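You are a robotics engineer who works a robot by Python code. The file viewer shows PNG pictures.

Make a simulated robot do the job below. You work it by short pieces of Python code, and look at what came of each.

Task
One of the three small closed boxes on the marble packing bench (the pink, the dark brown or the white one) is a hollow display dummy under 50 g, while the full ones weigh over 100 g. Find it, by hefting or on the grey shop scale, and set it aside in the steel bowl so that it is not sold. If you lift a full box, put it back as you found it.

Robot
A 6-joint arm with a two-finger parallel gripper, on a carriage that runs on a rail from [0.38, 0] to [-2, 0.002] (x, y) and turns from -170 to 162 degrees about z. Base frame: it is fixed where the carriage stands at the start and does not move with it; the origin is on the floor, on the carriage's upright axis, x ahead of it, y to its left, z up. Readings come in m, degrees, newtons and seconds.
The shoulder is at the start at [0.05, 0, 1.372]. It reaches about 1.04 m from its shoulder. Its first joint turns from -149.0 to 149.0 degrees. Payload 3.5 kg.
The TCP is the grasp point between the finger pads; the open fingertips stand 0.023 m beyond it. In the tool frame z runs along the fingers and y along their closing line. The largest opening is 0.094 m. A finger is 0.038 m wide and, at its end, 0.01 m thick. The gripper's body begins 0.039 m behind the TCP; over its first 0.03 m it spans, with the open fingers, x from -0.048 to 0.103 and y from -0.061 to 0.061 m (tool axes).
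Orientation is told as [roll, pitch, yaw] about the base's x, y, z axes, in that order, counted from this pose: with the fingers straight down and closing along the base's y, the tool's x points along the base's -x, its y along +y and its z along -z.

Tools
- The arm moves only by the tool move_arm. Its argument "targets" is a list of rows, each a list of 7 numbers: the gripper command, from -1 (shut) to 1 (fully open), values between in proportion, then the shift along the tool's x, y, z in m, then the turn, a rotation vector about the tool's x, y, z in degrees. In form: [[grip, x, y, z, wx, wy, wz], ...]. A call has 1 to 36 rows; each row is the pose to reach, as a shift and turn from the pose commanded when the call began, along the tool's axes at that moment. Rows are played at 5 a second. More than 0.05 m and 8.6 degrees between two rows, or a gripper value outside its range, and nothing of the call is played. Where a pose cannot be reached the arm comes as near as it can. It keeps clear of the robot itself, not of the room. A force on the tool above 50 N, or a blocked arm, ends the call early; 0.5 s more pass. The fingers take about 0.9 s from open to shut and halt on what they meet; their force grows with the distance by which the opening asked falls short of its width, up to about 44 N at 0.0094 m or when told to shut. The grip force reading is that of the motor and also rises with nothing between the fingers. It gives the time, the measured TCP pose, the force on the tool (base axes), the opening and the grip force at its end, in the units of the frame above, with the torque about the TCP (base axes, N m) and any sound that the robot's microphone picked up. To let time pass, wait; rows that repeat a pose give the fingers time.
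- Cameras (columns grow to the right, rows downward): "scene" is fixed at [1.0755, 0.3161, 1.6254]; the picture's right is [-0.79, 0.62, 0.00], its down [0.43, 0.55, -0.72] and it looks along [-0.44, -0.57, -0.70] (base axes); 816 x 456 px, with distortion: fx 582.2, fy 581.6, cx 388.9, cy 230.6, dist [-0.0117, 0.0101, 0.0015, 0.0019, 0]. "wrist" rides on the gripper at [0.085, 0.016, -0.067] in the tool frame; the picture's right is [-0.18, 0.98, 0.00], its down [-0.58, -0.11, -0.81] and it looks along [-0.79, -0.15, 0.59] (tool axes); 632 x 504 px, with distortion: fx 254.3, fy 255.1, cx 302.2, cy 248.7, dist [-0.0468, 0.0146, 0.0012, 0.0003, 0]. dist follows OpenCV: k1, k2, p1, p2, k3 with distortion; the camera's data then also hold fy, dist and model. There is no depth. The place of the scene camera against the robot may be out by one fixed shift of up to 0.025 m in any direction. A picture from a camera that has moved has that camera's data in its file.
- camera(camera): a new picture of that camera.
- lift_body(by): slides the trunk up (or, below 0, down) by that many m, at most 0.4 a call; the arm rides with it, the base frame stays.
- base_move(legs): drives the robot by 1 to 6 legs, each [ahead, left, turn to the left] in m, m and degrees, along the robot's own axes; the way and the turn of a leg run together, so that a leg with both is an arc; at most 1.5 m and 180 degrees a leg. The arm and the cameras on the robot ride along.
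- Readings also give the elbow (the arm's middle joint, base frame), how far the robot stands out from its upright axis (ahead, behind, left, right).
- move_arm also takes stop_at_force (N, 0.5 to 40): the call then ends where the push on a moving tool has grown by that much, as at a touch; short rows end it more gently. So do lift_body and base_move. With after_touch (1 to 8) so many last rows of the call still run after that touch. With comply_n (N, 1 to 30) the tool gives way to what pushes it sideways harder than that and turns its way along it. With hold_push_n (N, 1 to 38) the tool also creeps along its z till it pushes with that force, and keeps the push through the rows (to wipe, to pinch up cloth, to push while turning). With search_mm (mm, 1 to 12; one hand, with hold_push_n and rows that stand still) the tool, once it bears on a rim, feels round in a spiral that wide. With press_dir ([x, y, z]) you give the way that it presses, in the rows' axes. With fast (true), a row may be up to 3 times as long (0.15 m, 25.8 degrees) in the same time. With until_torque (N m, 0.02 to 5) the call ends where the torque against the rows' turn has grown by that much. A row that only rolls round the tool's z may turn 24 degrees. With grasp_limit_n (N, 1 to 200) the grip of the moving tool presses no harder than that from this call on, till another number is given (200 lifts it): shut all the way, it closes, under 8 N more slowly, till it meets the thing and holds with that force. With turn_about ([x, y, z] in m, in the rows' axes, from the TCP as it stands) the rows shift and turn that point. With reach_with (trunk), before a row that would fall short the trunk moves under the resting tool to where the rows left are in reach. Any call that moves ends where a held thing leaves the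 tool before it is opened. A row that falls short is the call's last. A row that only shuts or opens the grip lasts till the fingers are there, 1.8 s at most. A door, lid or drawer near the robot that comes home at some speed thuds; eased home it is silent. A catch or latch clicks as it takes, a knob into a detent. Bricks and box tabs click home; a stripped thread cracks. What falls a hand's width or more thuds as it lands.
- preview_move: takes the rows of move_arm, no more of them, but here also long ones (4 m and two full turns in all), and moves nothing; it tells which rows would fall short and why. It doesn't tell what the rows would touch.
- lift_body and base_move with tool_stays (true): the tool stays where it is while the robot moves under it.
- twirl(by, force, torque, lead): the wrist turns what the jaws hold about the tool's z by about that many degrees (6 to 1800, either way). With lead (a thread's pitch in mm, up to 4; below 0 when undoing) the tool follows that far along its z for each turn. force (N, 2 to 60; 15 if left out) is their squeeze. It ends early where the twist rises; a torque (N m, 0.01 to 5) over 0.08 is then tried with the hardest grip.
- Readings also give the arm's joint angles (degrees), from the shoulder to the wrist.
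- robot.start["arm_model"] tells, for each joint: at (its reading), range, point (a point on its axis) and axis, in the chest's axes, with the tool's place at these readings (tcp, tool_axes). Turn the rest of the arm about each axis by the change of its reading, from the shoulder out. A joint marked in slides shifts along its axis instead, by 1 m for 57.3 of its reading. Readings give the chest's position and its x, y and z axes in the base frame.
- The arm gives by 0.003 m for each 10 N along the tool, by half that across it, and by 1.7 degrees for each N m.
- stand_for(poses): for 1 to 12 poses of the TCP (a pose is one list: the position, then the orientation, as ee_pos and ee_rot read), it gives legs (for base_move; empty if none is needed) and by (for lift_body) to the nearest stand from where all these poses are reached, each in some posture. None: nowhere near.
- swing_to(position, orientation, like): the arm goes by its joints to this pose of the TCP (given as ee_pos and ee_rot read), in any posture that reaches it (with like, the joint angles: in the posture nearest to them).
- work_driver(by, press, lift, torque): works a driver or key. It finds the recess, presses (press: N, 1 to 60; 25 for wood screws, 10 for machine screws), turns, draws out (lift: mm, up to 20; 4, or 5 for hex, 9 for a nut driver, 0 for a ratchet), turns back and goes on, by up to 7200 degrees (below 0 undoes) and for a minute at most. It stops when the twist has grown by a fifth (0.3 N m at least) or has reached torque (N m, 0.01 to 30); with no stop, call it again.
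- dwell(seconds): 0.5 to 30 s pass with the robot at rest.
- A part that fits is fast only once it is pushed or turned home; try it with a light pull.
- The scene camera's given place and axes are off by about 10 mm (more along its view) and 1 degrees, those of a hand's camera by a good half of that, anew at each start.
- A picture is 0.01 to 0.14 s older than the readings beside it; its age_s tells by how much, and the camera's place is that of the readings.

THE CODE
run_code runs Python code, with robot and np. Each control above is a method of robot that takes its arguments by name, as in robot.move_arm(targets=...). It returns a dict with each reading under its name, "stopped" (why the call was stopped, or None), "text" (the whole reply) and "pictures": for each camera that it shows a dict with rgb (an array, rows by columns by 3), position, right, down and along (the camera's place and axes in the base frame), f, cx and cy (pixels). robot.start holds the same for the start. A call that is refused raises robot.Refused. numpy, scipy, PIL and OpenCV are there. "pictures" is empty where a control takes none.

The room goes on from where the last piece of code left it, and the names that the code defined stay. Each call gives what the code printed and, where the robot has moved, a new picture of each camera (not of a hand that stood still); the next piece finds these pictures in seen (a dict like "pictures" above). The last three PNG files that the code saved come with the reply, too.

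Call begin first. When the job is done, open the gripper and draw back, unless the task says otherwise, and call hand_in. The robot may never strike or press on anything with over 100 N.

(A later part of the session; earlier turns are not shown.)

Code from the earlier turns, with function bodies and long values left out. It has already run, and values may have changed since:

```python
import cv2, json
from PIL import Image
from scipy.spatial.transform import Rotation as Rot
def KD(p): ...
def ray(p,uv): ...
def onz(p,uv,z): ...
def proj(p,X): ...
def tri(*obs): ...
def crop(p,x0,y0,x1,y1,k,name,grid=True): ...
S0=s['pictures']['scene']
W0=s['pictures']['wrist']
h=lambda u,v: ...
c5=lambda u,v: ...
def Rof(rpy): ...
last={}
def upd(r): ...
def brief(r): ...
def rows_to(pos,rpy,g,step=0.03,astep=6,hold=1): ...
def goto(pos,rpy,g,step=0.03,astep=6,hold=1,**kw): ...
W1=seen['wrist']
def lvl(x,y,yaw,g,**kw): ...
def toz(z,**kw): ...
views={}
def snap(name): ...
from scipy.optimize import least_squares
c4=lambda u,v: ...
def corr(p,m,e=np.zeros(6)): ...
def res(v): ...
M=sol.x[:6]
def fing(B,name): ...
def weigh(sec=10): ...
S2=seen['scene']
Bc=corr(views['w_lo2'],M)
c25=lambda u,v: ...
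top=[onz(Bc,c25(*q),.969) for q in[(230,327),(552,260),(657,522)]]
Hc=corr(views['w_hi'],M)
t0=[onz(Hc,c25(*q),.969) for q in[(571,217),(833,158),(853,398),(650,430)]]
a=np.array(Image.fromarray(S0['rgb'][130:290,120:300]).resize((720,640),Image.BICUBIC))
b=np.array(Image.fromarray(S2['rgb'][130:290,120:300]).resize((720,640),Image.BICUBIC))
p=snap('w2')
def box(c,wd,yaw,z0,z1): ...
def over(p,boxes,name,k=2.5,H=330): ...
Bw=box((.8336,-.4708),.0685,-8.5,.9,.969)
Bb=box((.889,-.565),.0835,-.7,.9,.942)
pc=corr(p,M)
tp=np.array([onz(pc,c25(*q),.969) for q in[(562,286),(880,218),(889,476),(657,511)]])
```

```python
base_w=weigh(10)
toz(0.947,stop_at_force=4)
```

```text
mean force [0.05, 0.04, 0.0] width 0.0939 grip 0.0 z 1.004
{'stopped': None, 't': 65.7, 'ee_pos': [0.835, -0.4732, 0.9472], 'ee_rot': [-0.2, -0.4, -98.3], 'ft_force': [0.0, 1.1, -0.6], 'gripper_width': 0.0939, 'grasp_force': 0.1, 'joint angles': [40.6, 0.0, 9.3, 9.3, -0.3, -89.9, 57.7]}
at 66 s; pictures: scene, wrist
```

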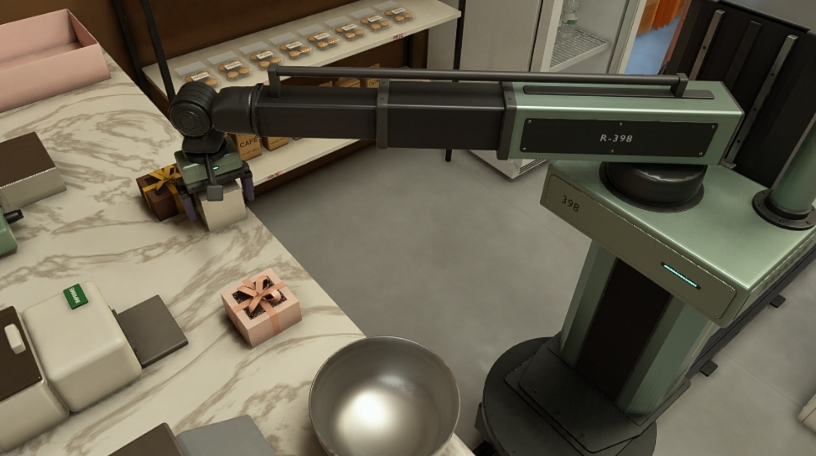

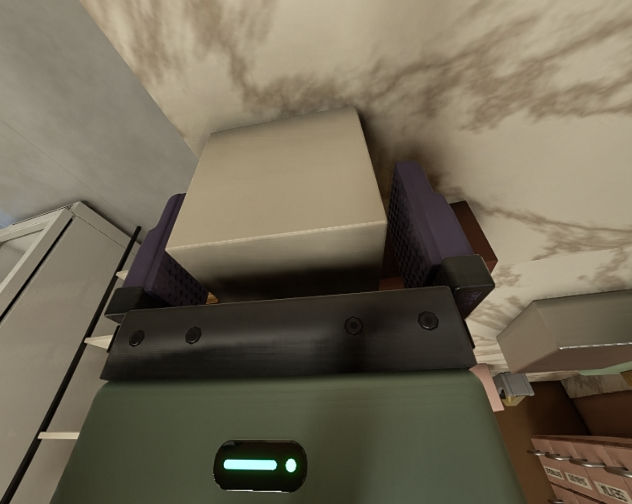

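```python
def grip(g,n=3,**kw):
    r=upd(robot.move_arm(targets=[[g,0,0,0,0,0,0]]*n,**kw)); brief(r); return r
r=grip(-1,n=6,grasp_limit_n=7)
zg=last['ee_pos'][2]; pg=list(last['ee_pos'])
if 0.06<last['gripper_width']<0.074:
    toz(zg+0.03)
    robot.dwell(seconds=1)
    w1=weigh(10); w2=weigh(10)
```

```text
{'stopped': None, 't': 69.1, 'ee_pos': [0.8349, -0.4732, 0.9474], 'ee_rot': [-0.1, -0.4, -98.3], 'ft_force': [-0.9, -0.1, 1.3], 'mean force': [-0.05, -0.06, 0.43], 'gripper_width': 0.0689, 'grasp_force': 6.7, 'joint angles': [40.7, 0.0, 9.3, 9.3, -0.3, -89.9, 57.6]}
   > joints allow a turn about the tool's z of: [110.0, -230.0]
{'stopped': None, 't': 70.0, 'ee_pos': [0.835, -0.4727, 0.9785], 'ee_rot': [-0.2, -0.4, -98.3], 'ft_force': [0.1, 0.6, 0.1], 'gripper_width': 0.0689, 'grasp_force': 6.0, 'joint angles': [40.6, 0.0, 9.3, 9.3, -0.3, -89.9, 57.7]}
mean force [-0.13, -0.01, -0.11] width 0.0689 grip 6.8 z 0.9776
mean force [-0.02, -0.04, -0.27] width 0.0689 grip 6.5 z 0.9776
at 91 s; pictures: scene, wrist
```

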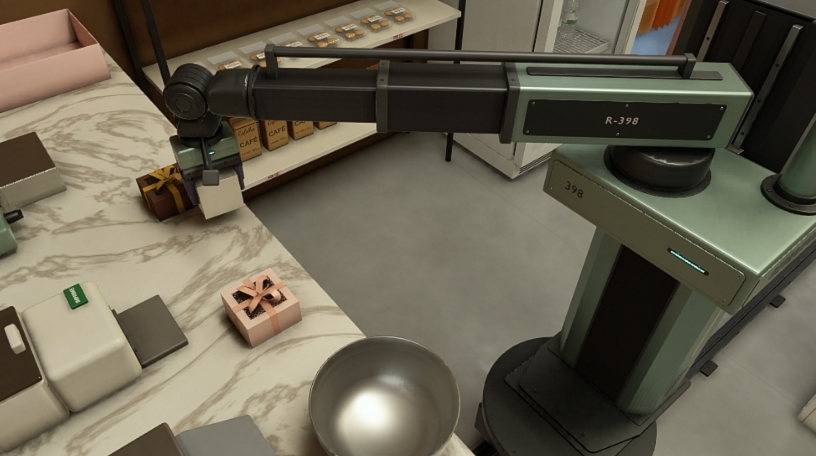

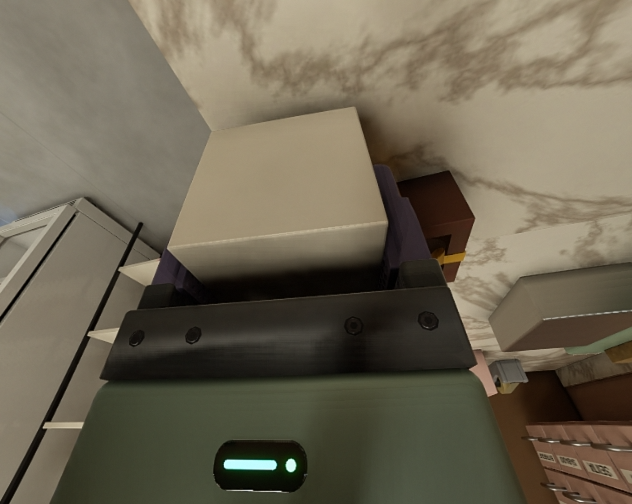

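```python
toz(1.10)
robot.dwell(seconds=1)
w3=weigh(25)
crop(W1,120,0,340,180,5,'a.png');crop(W0,220,160,350,270,8,'b.png');crop(S0,295,320,475,456,6,'c.png')
```

```text
{'stopped': None, 't': 92.7, 'ee_pos': [0.8341, -0.473, 1.102], 'ee_rot': [-0.2, -0.4, -98.3], 'ft_force': [0.3, 0.0, 0.0], 'gripper_width': 0.0689, 'grasp_force': 6.8, 'joint angles': [40.6, 0.0, 9.3, 9.3, -0.3, -89.9, 57.7]}
mean force [0.02, -0.02, -0.22] width 0.0689 grip 6.7 z 1.1
at 119 s; pictures: scene, wrist, a.png, b.png, c.png
```

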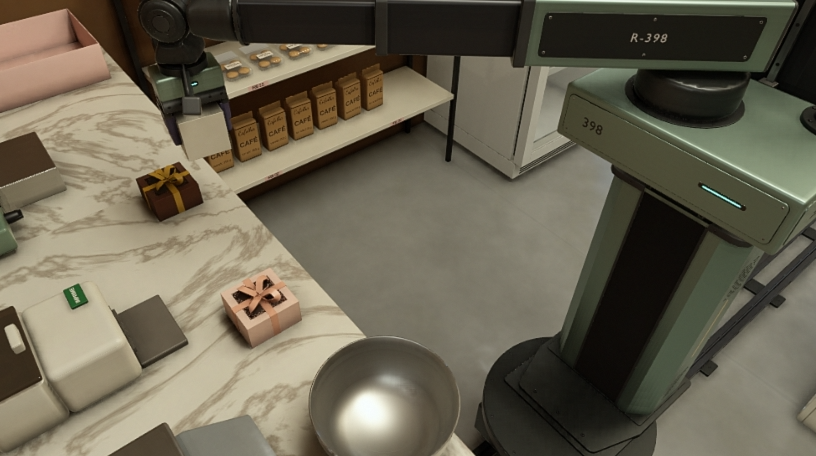

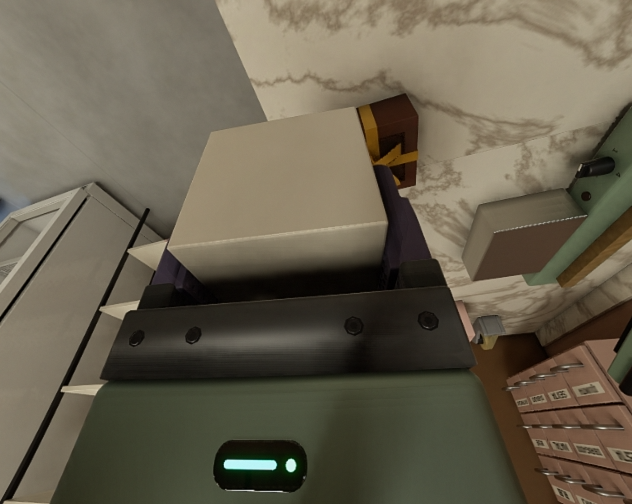

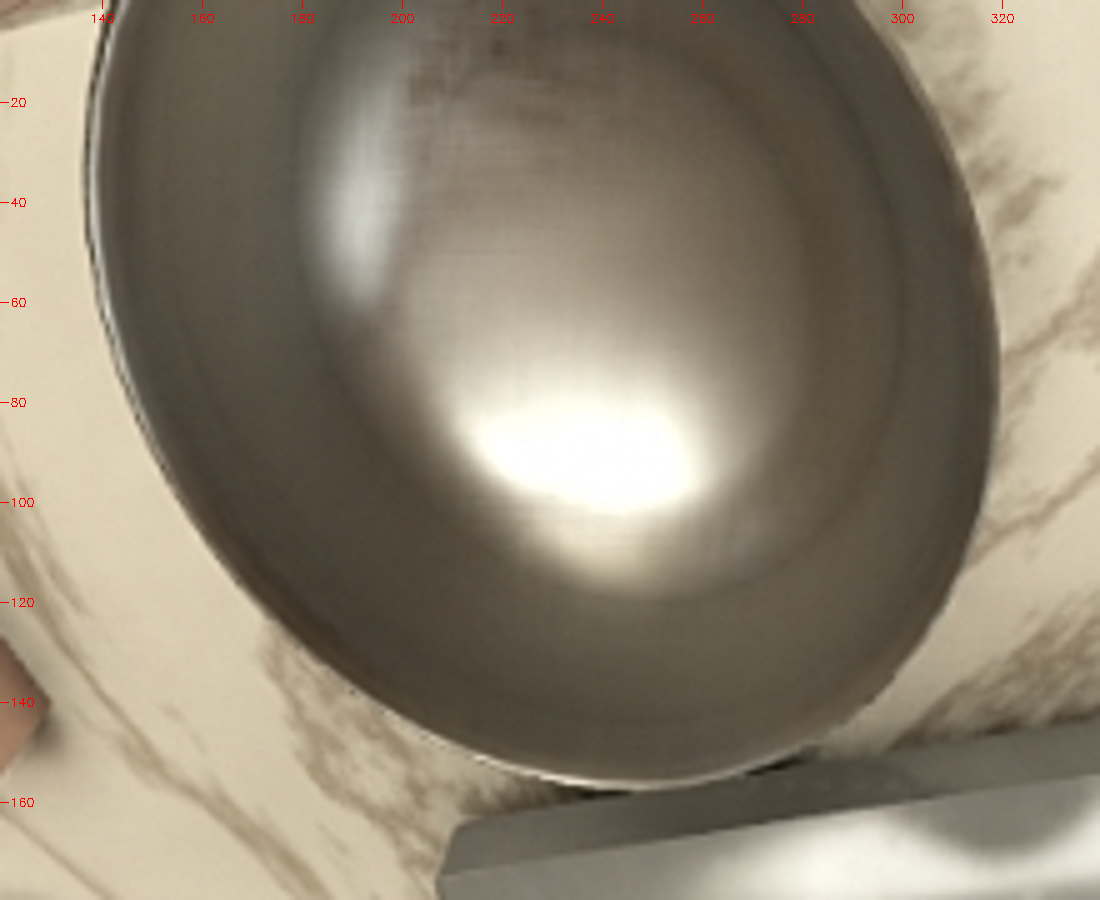

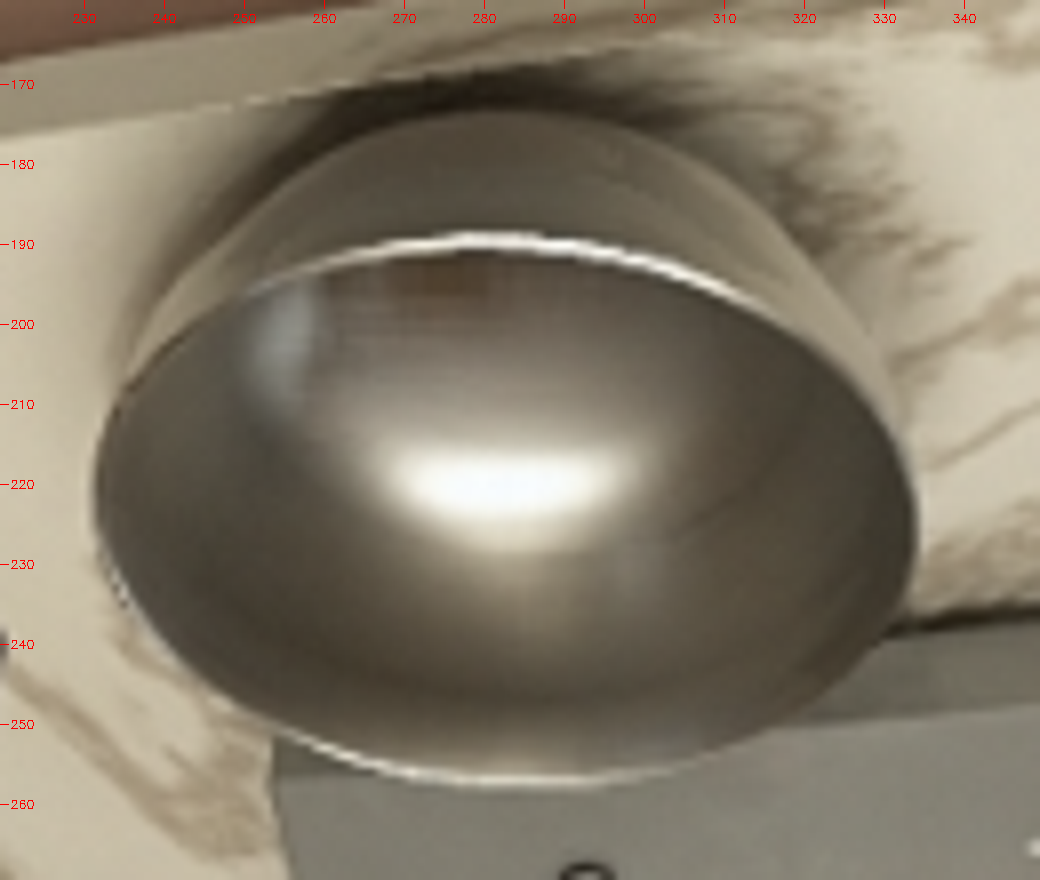

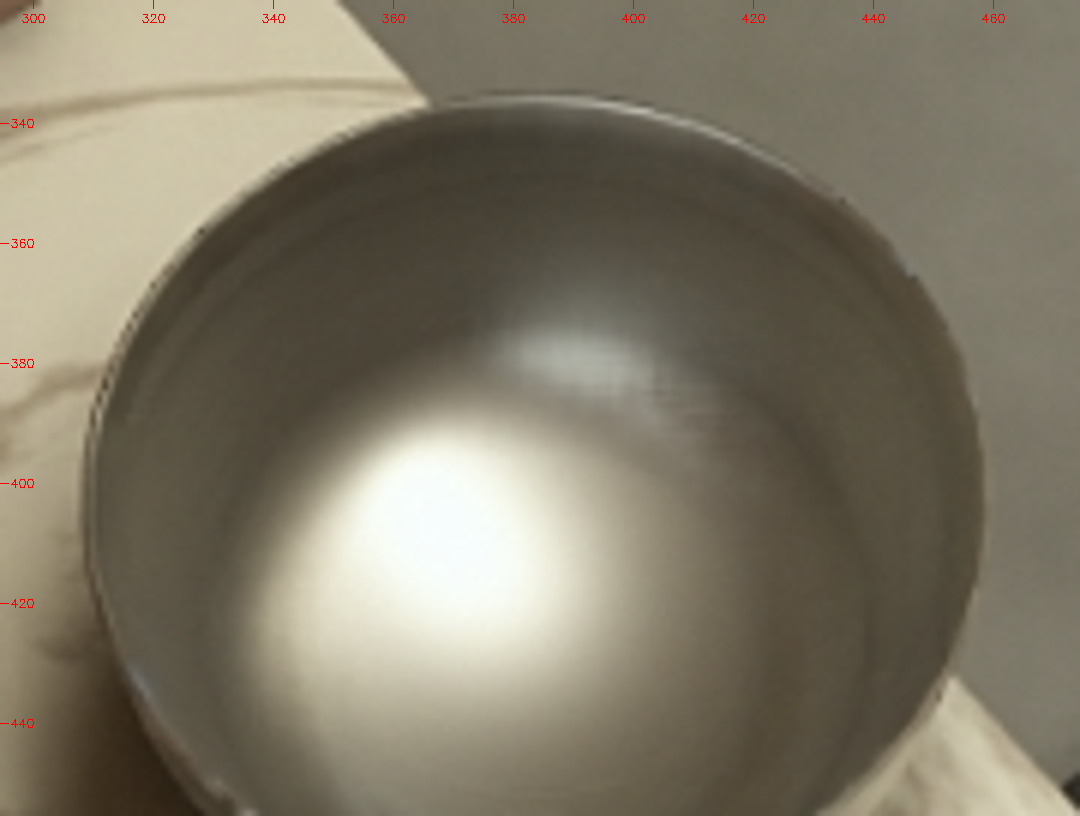

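```python
r1=[(120+u/5-.5,v/5-.5) for u,v in[(105,10),(85,170),(110,360),(230,580),(400,715),(640,788),(850,715),(960,575),(1000,380),(960,170),(862,10)]]
r0=[(220+u/8-.5,160+v/8-.5) for u,v in[(93,490),(240,293),(490,232),(740,298),(918,520),(780,725),(540,788),(280,735),(125,605)]]
cs=[(corr(W1,M),r1),(corr(W0,M),r0)]
def rr(v): return [np.linalg.norm(onz(c,q,v[2])[:2]-v[:2])-v[3] for c,l in cs for q in l]
f=least_squares(rr,[.86,.04,.98,.09]);print(f.x.round(4),np.round(f.fun,4))
bowl=f.x
print(robot.preview_move(targets=rows_to([bowl[0],bowl[1],last['ee_pos'][2]],[0,0,0],-1,step=.022))['text'])
```

```text
[0.8569 0.0317 0.9772 0.0896] [-0.0006 -0.0013 -0.0002 -0.0001 -0.0027 -0.0003  0.0003  0.0012  0.0017
  0.0016 -0.0001  0.0012  0.0002  0.0009 -0.0018 -0.002  -0.0019  0.0007
  0.0017  0.0015]
would fall short: row 16 (row 16: the arm can't take that pose from this posture; short by 0.011 m and 2.0 degrees; another posture of the arm reaches the last pose; with reach_with the robot looks for a place from which the rows are in reach)
at 119 s; pictures: scene, wrist
```

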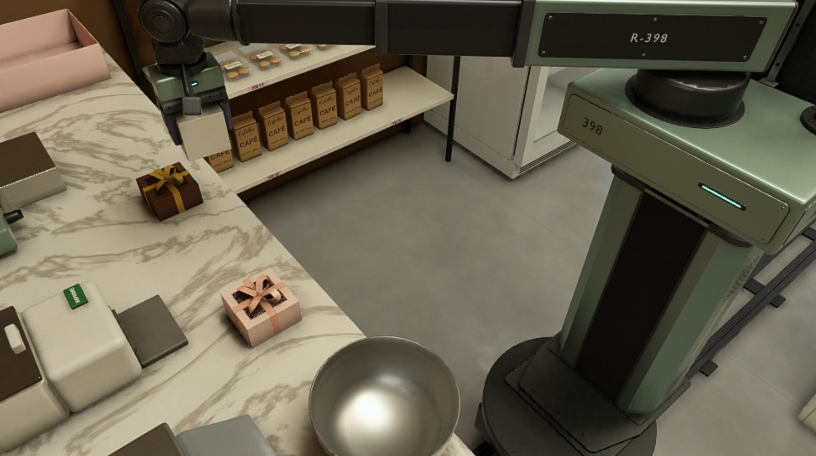

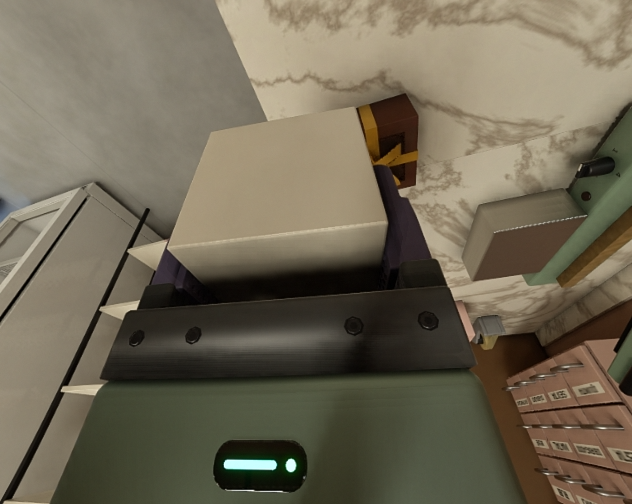

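```python
def safe_lvl(x,y,yaw,g,**kw):
    t=robot.preview_move(targets=rows_to([x,y,last['ee_pos'][2]],[0,0,yaw],g,**kw))['text']; print(t)
    if 'every row' not in t: raise SystemExit('short')
    return lvl(x,y,yaw,g,**kw)
safe_lvl(0.85,-0.33,-50,-1,step=.02,astep=5)
safe_lvl(0.856,-0.15,0,-1,step=.02,astep=5)
safe_lvl(bowl[0],bowl[1],0,-1,step=.02,astep=5)
p=snap('b1')
ang=np.radians(np.arange(0,360,10))
rim=np.c_[bowl[0]+bowl[3]*np.cos(ang),bowl[1]+bowl[3]*np.sin(ang),0*ang+bowl[2]]
over(p,[rim],'a.png')
```

```text
every row is in reach
{'stopped': None, 't': 121.4, 'ee_pos': [0.848, -0.3305, 1.1002], 'ee_rot': [0.1, -0.1, -49.8], 'ft_force': [-0.1, 0.2, -0.1], 'gripper_width': 0.0689, 'grasp_force': 6.5, 'joint angles': [30.4, 0.0, 7.2, 7.2, 0.0, -89.9, 19.4]}
   > joints allow a turn about the tool's z of: [0.0, 0.0]
every row is in reach
{'stopped': None, 't': 124.1, 'ee_pos': [0.8583, -0.15, 1.0991], 'ee_rot': [0.0, -0.1, -0.5], 'ft_force': [-0.3, 0.1, -1.5], 'gripper_width': 0.0689, 'grasp_force': 6.6, 'joint angles': [14.7, 0.0, 5.4, 5.4, 0.0, -89.8, -14.3]}
   > joints allow a turn about the tool's z of: [180.0, -150.0]
every row is in reach
{'stopped': None, 't': 126.8, 'ee_pos': [0.8563, 0.0316, 1.1018], 'ee_rot': [0.2, 0.2, 0.0], 'ft_force': [-0.2, -0.6, 0.5], 'gripper_width': 0.0689, 'grasp_force': 6.4, 'joint angles': [-3.2, 0.0, 4.9, 4.9, 0.2, -90.2, 3.2]}
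   > joints allow a turn about the tool's z of: [170.0, -170.0]
at 127 s; pictures: scene, wrist, a.png
```

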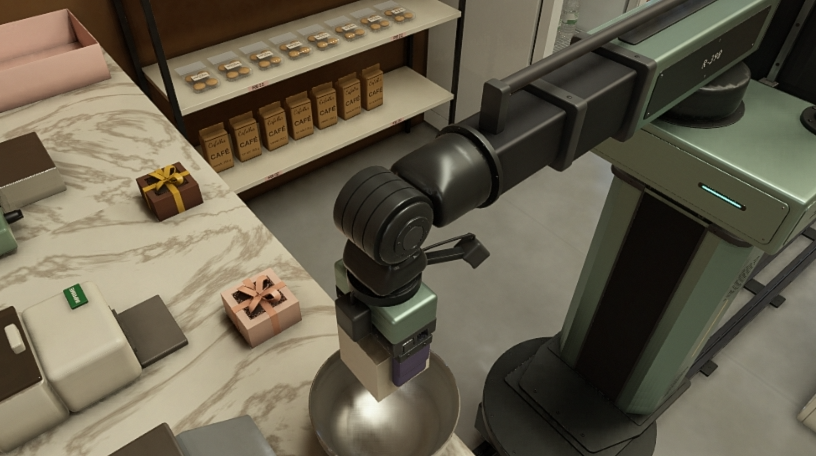

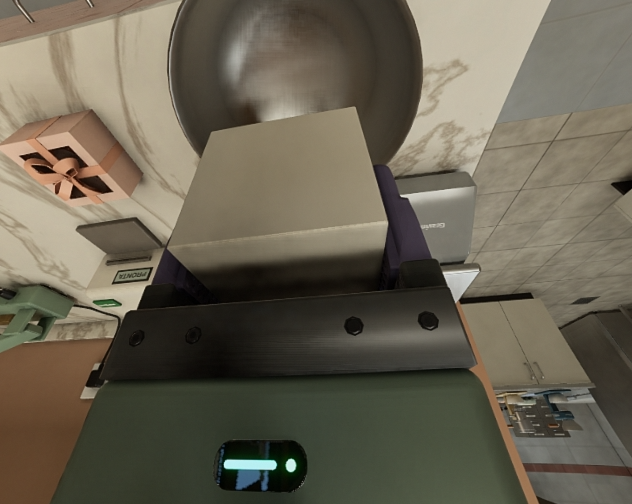

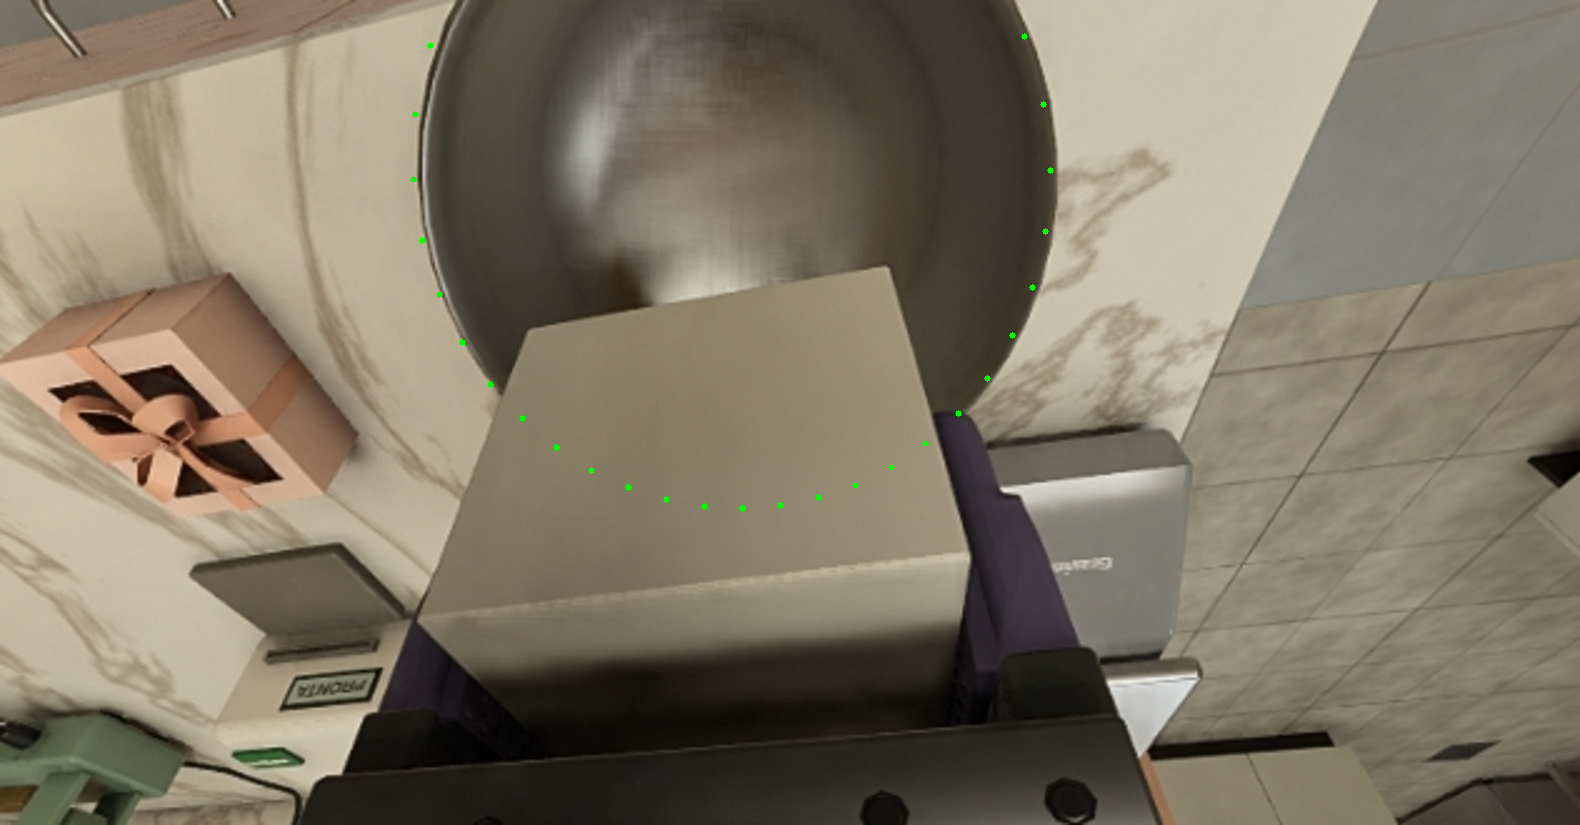

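```python
lvl(bowl[0],bowl[1]+.001,0,-1)
toz(1.01)
r=toz(0.948,stop_at_force=2.5)
weigh(2)
```

```text
{'stopped': None, 't': 127.4, 'ee_pos': [0.8584, 0.0331, 1.0992], 'ee_rot': [-0.1, -0.2, 0.0], 'ft_force': [1.1, -0.1, -0.5], 'gripper_width': 0.0689, 'grasp_force': 6.6, 'joint angles': [-3.4, 0.0, 4.9, 4.9, -0.1, -89.8, 3.4]}
   > joints allow a turn about the tool's z of: [170.0, -170.0]
{'stopped': None, 't': 128.7, 'ee_pos': [0.8569, 0.0331, 1.0097], 'ee_rot': [-0.1, -0.1, 0.0], 'ft_force': [0.1, -0.1, 0.0], 'gripper_width': 0.0689, 'grasp_force': 6.8, 'joint angles': [-3.4, 0.0, 4.9, 4.9, -0.1, -89.9, 3.3]}
{'stopped': 'the force on the tool changed by as much as was asked; the commanded pose is now the measured one', 't': 133.1, 'ee_pos': [0.8571, 0.0325, 0.9509], 'ee_rot': [-0.1, -0.1, 0.0], 'ft_force': [-0.3, -1.0, -0.4], 'gripper_width': 0.0689, 'grasp_force': 6.3, 'joint angles': [-3.4, 0.0, 4.9, 4.9, -0.1, -89.9, 3.3]}
   > stopped: the force on the tool changed by as much as was asked; the commanded pose is now the measured one
mean force [-0.09, 0.0, -0.43] width 0.0689 grip 6.9 z 0.951
at 135 s; pictures: scene, wrist
```

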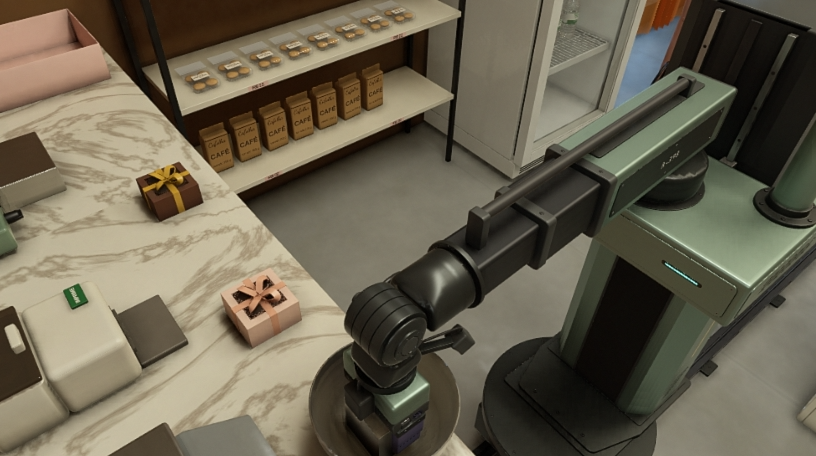

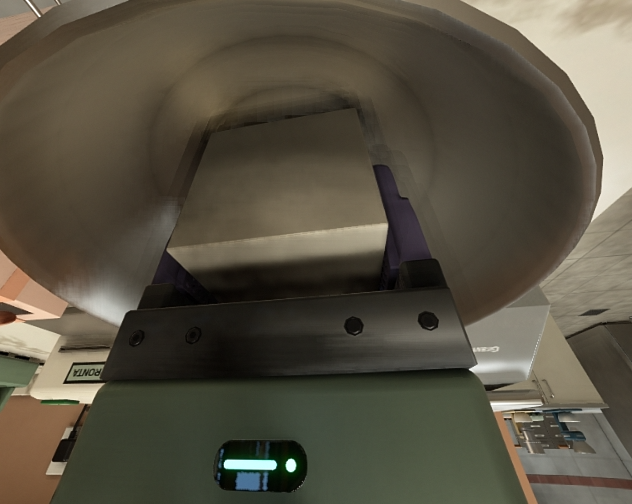

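```python
grip(0.8,n=5)
weigh(1)
toz(1.02,stop_at_force=5)
toz(1.15)
grip(1,n=3)
```

```text
{'stopped': None, 't': 136.8, 'ee_pos': [0.8572, 0.0325, 0.951], 'ee_rot': [-0.1, -0.2, 0.0], 'ft_force': [0.0, 0.1, -1.1], 'mean force': [0.05, -0.09, 0.12], 'gripper_width': 0.0847, 'grasp_force': 0.0, 'joint angles': [-3.4, 0.0, 4.9, 4.9, -0.1, -89.9, 3.3]}
   > joints allow a turn about the tool's z of: [160.0, -170.0]
mean force [-0.27, 0.26, 0.13] width 0.0847 grip 0.0 z 0.951
{'stopped': None, 't': 142.6, 'ee_pos': [0.8569, 0.0325, 1.0199], 'ee_rot': [-0.1, -0.1, 0.0], 'ft_force': [0.9, 0.4, 0.4], 'gripper_width': 0.0847, 'grasp_force': 0.0, 'joint angles': [-3.4, 0.0, 4.9, 4.9, -0.1, -89.9, 3.3]}
{'stopped': None, 't': 144.6, 'ee_pos': [0.8569, 0.0325, 1.1514], 'ee_rot': [-0.1, -0.1, 0.0], 'ft_force': [0.9, 0.2, 0.5], 'gripper_width': 0.0847, 'grasp_force': 0.2, 'joint angles': [-3.4, 0.0, 4.9, 4.9, -0.1, -89.9, 3.3]}
{'stopped': None, 't': 145.8, 'ee_pos': [0.8568, 0.0324, 1.1514], 'ee_rot': [-0.1, -0.1, 0.0], 'ft_force': [-0.1, 0.0, 0.9], 'mean force': [-0.21, -0.09, -0.03], 'gripper_width': 0.0937, 'grasp_force': 0.0, 'joint angles': [-3.4, 0.0, 4.9, 4.9, -0.1, -89.9, 3.3]}
   > joints allow a turn about the tool's z of: [160.0, -170.0]
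at 146 s; pictures: scene, wrist
```

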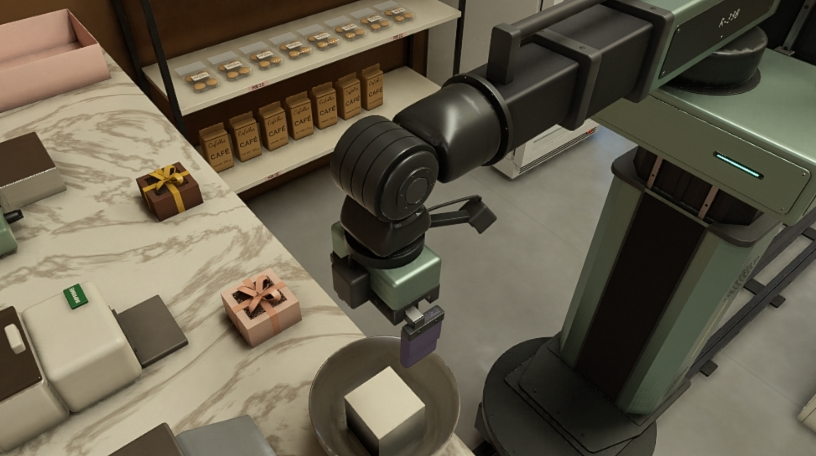

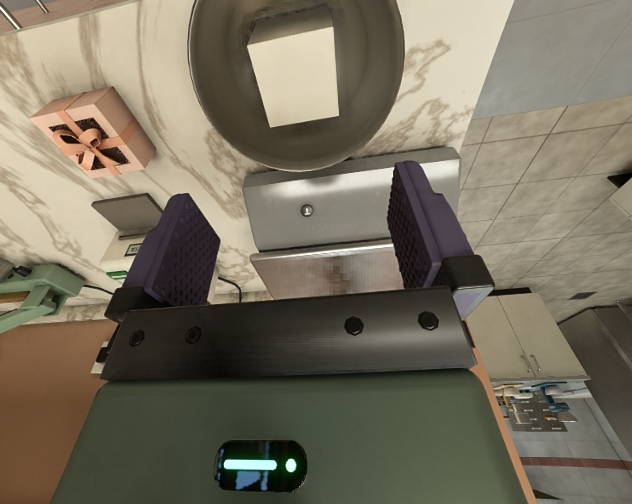

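```python
weigh(15)
toz(1.2)
r=upd(robot.base_move(legs=[[-0.235,0,0]]));brief(r)
robot.dwell(seconds=2)
E=robot.camera(camera='scene')['pictures']['scene']
Image.fromarray(np.hstack([S0['rgb'][100:,:480],E['rgb'][100:,:480]])).resize((1728,641),Image.BICUBIC).save('a.png')
```

```text
mean force [0.07, 0.05, -0.01] width 0.0937 grip 0.0 z 1.1514
{'stopped': None, 't': 162.0, 'ee_pos': [0.8582, 0.0325, 1.1983], 'ee_rot': [-0.1, -0.1, 0.0], 'ft_force': [0.1, 0.0, -0.4], 'gripper_width': 0.0937, 'grasp_force': 0.0, 'joint angles': [-3.4, 0.0, 4.9, 4.9, -0.1, -89.9, 3.3]}
{'stopped': None, 't': 164.0, 'ee_pos': [0.6202, 0.034, 1.199], 'ee_rot': [-0.2, -0.2, 0.3], 'ft_force': [0.3, -0.6, -1.0], 'gripper_width': 0.0937, 'grasp_force': 0.1, 'joint angles': [-3.4, 0.0, 4.9, 4.9, -0.1, -89.9, 3.3]}
at 166 s; pictures: scene, wrist, a.png
```

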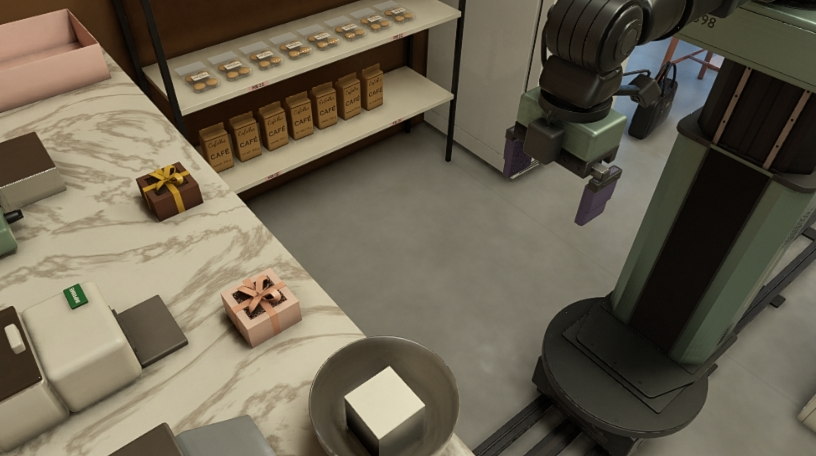

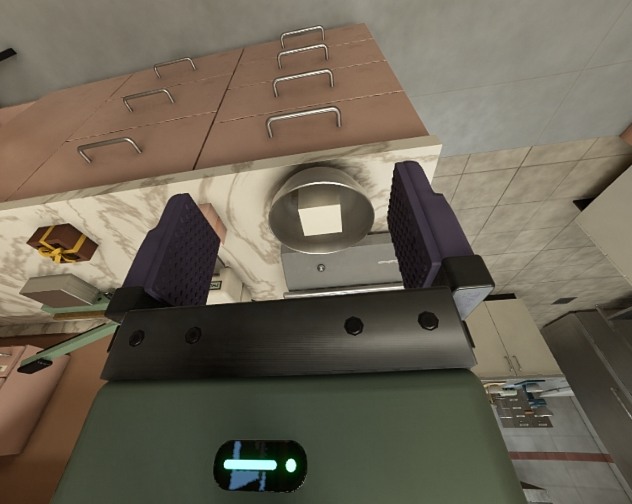

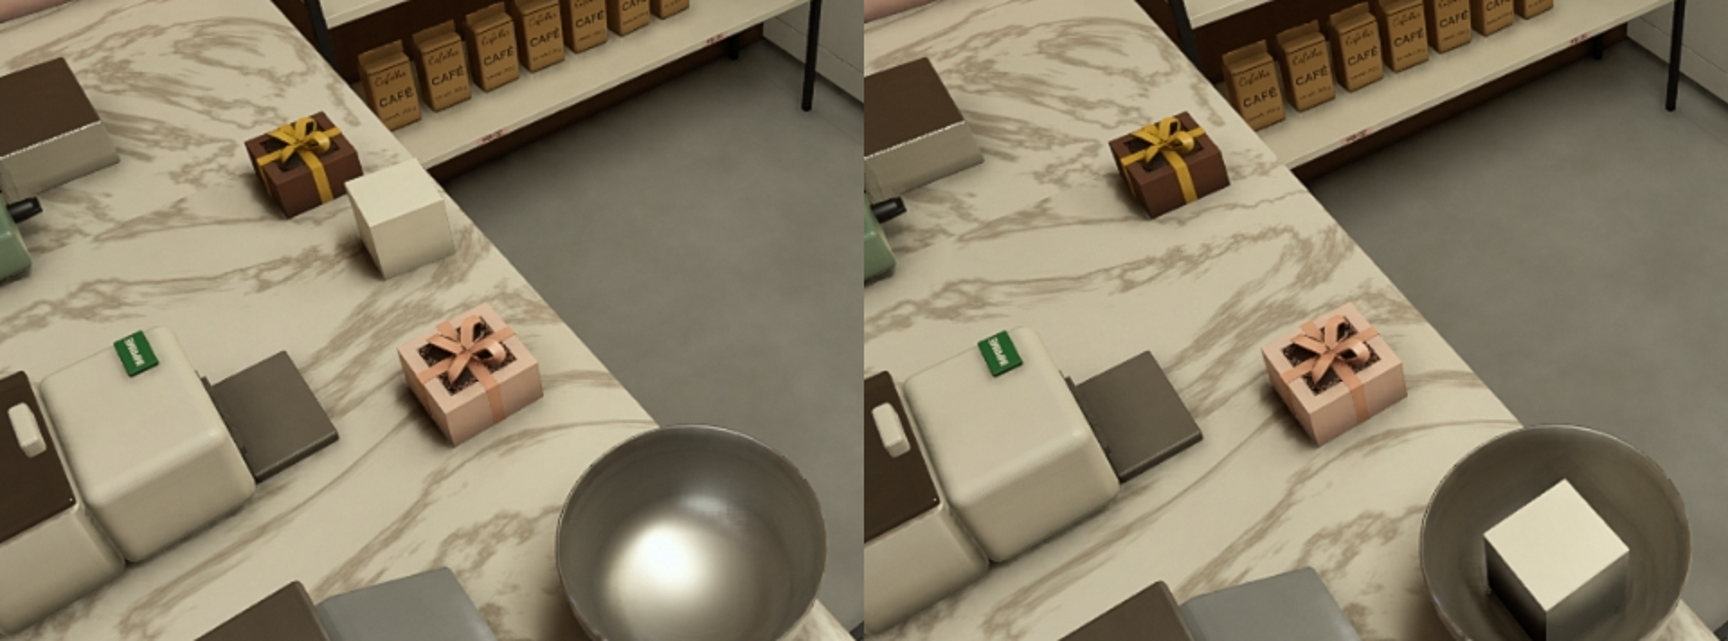

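Request:
hand_in()

```text
Handed in.
```

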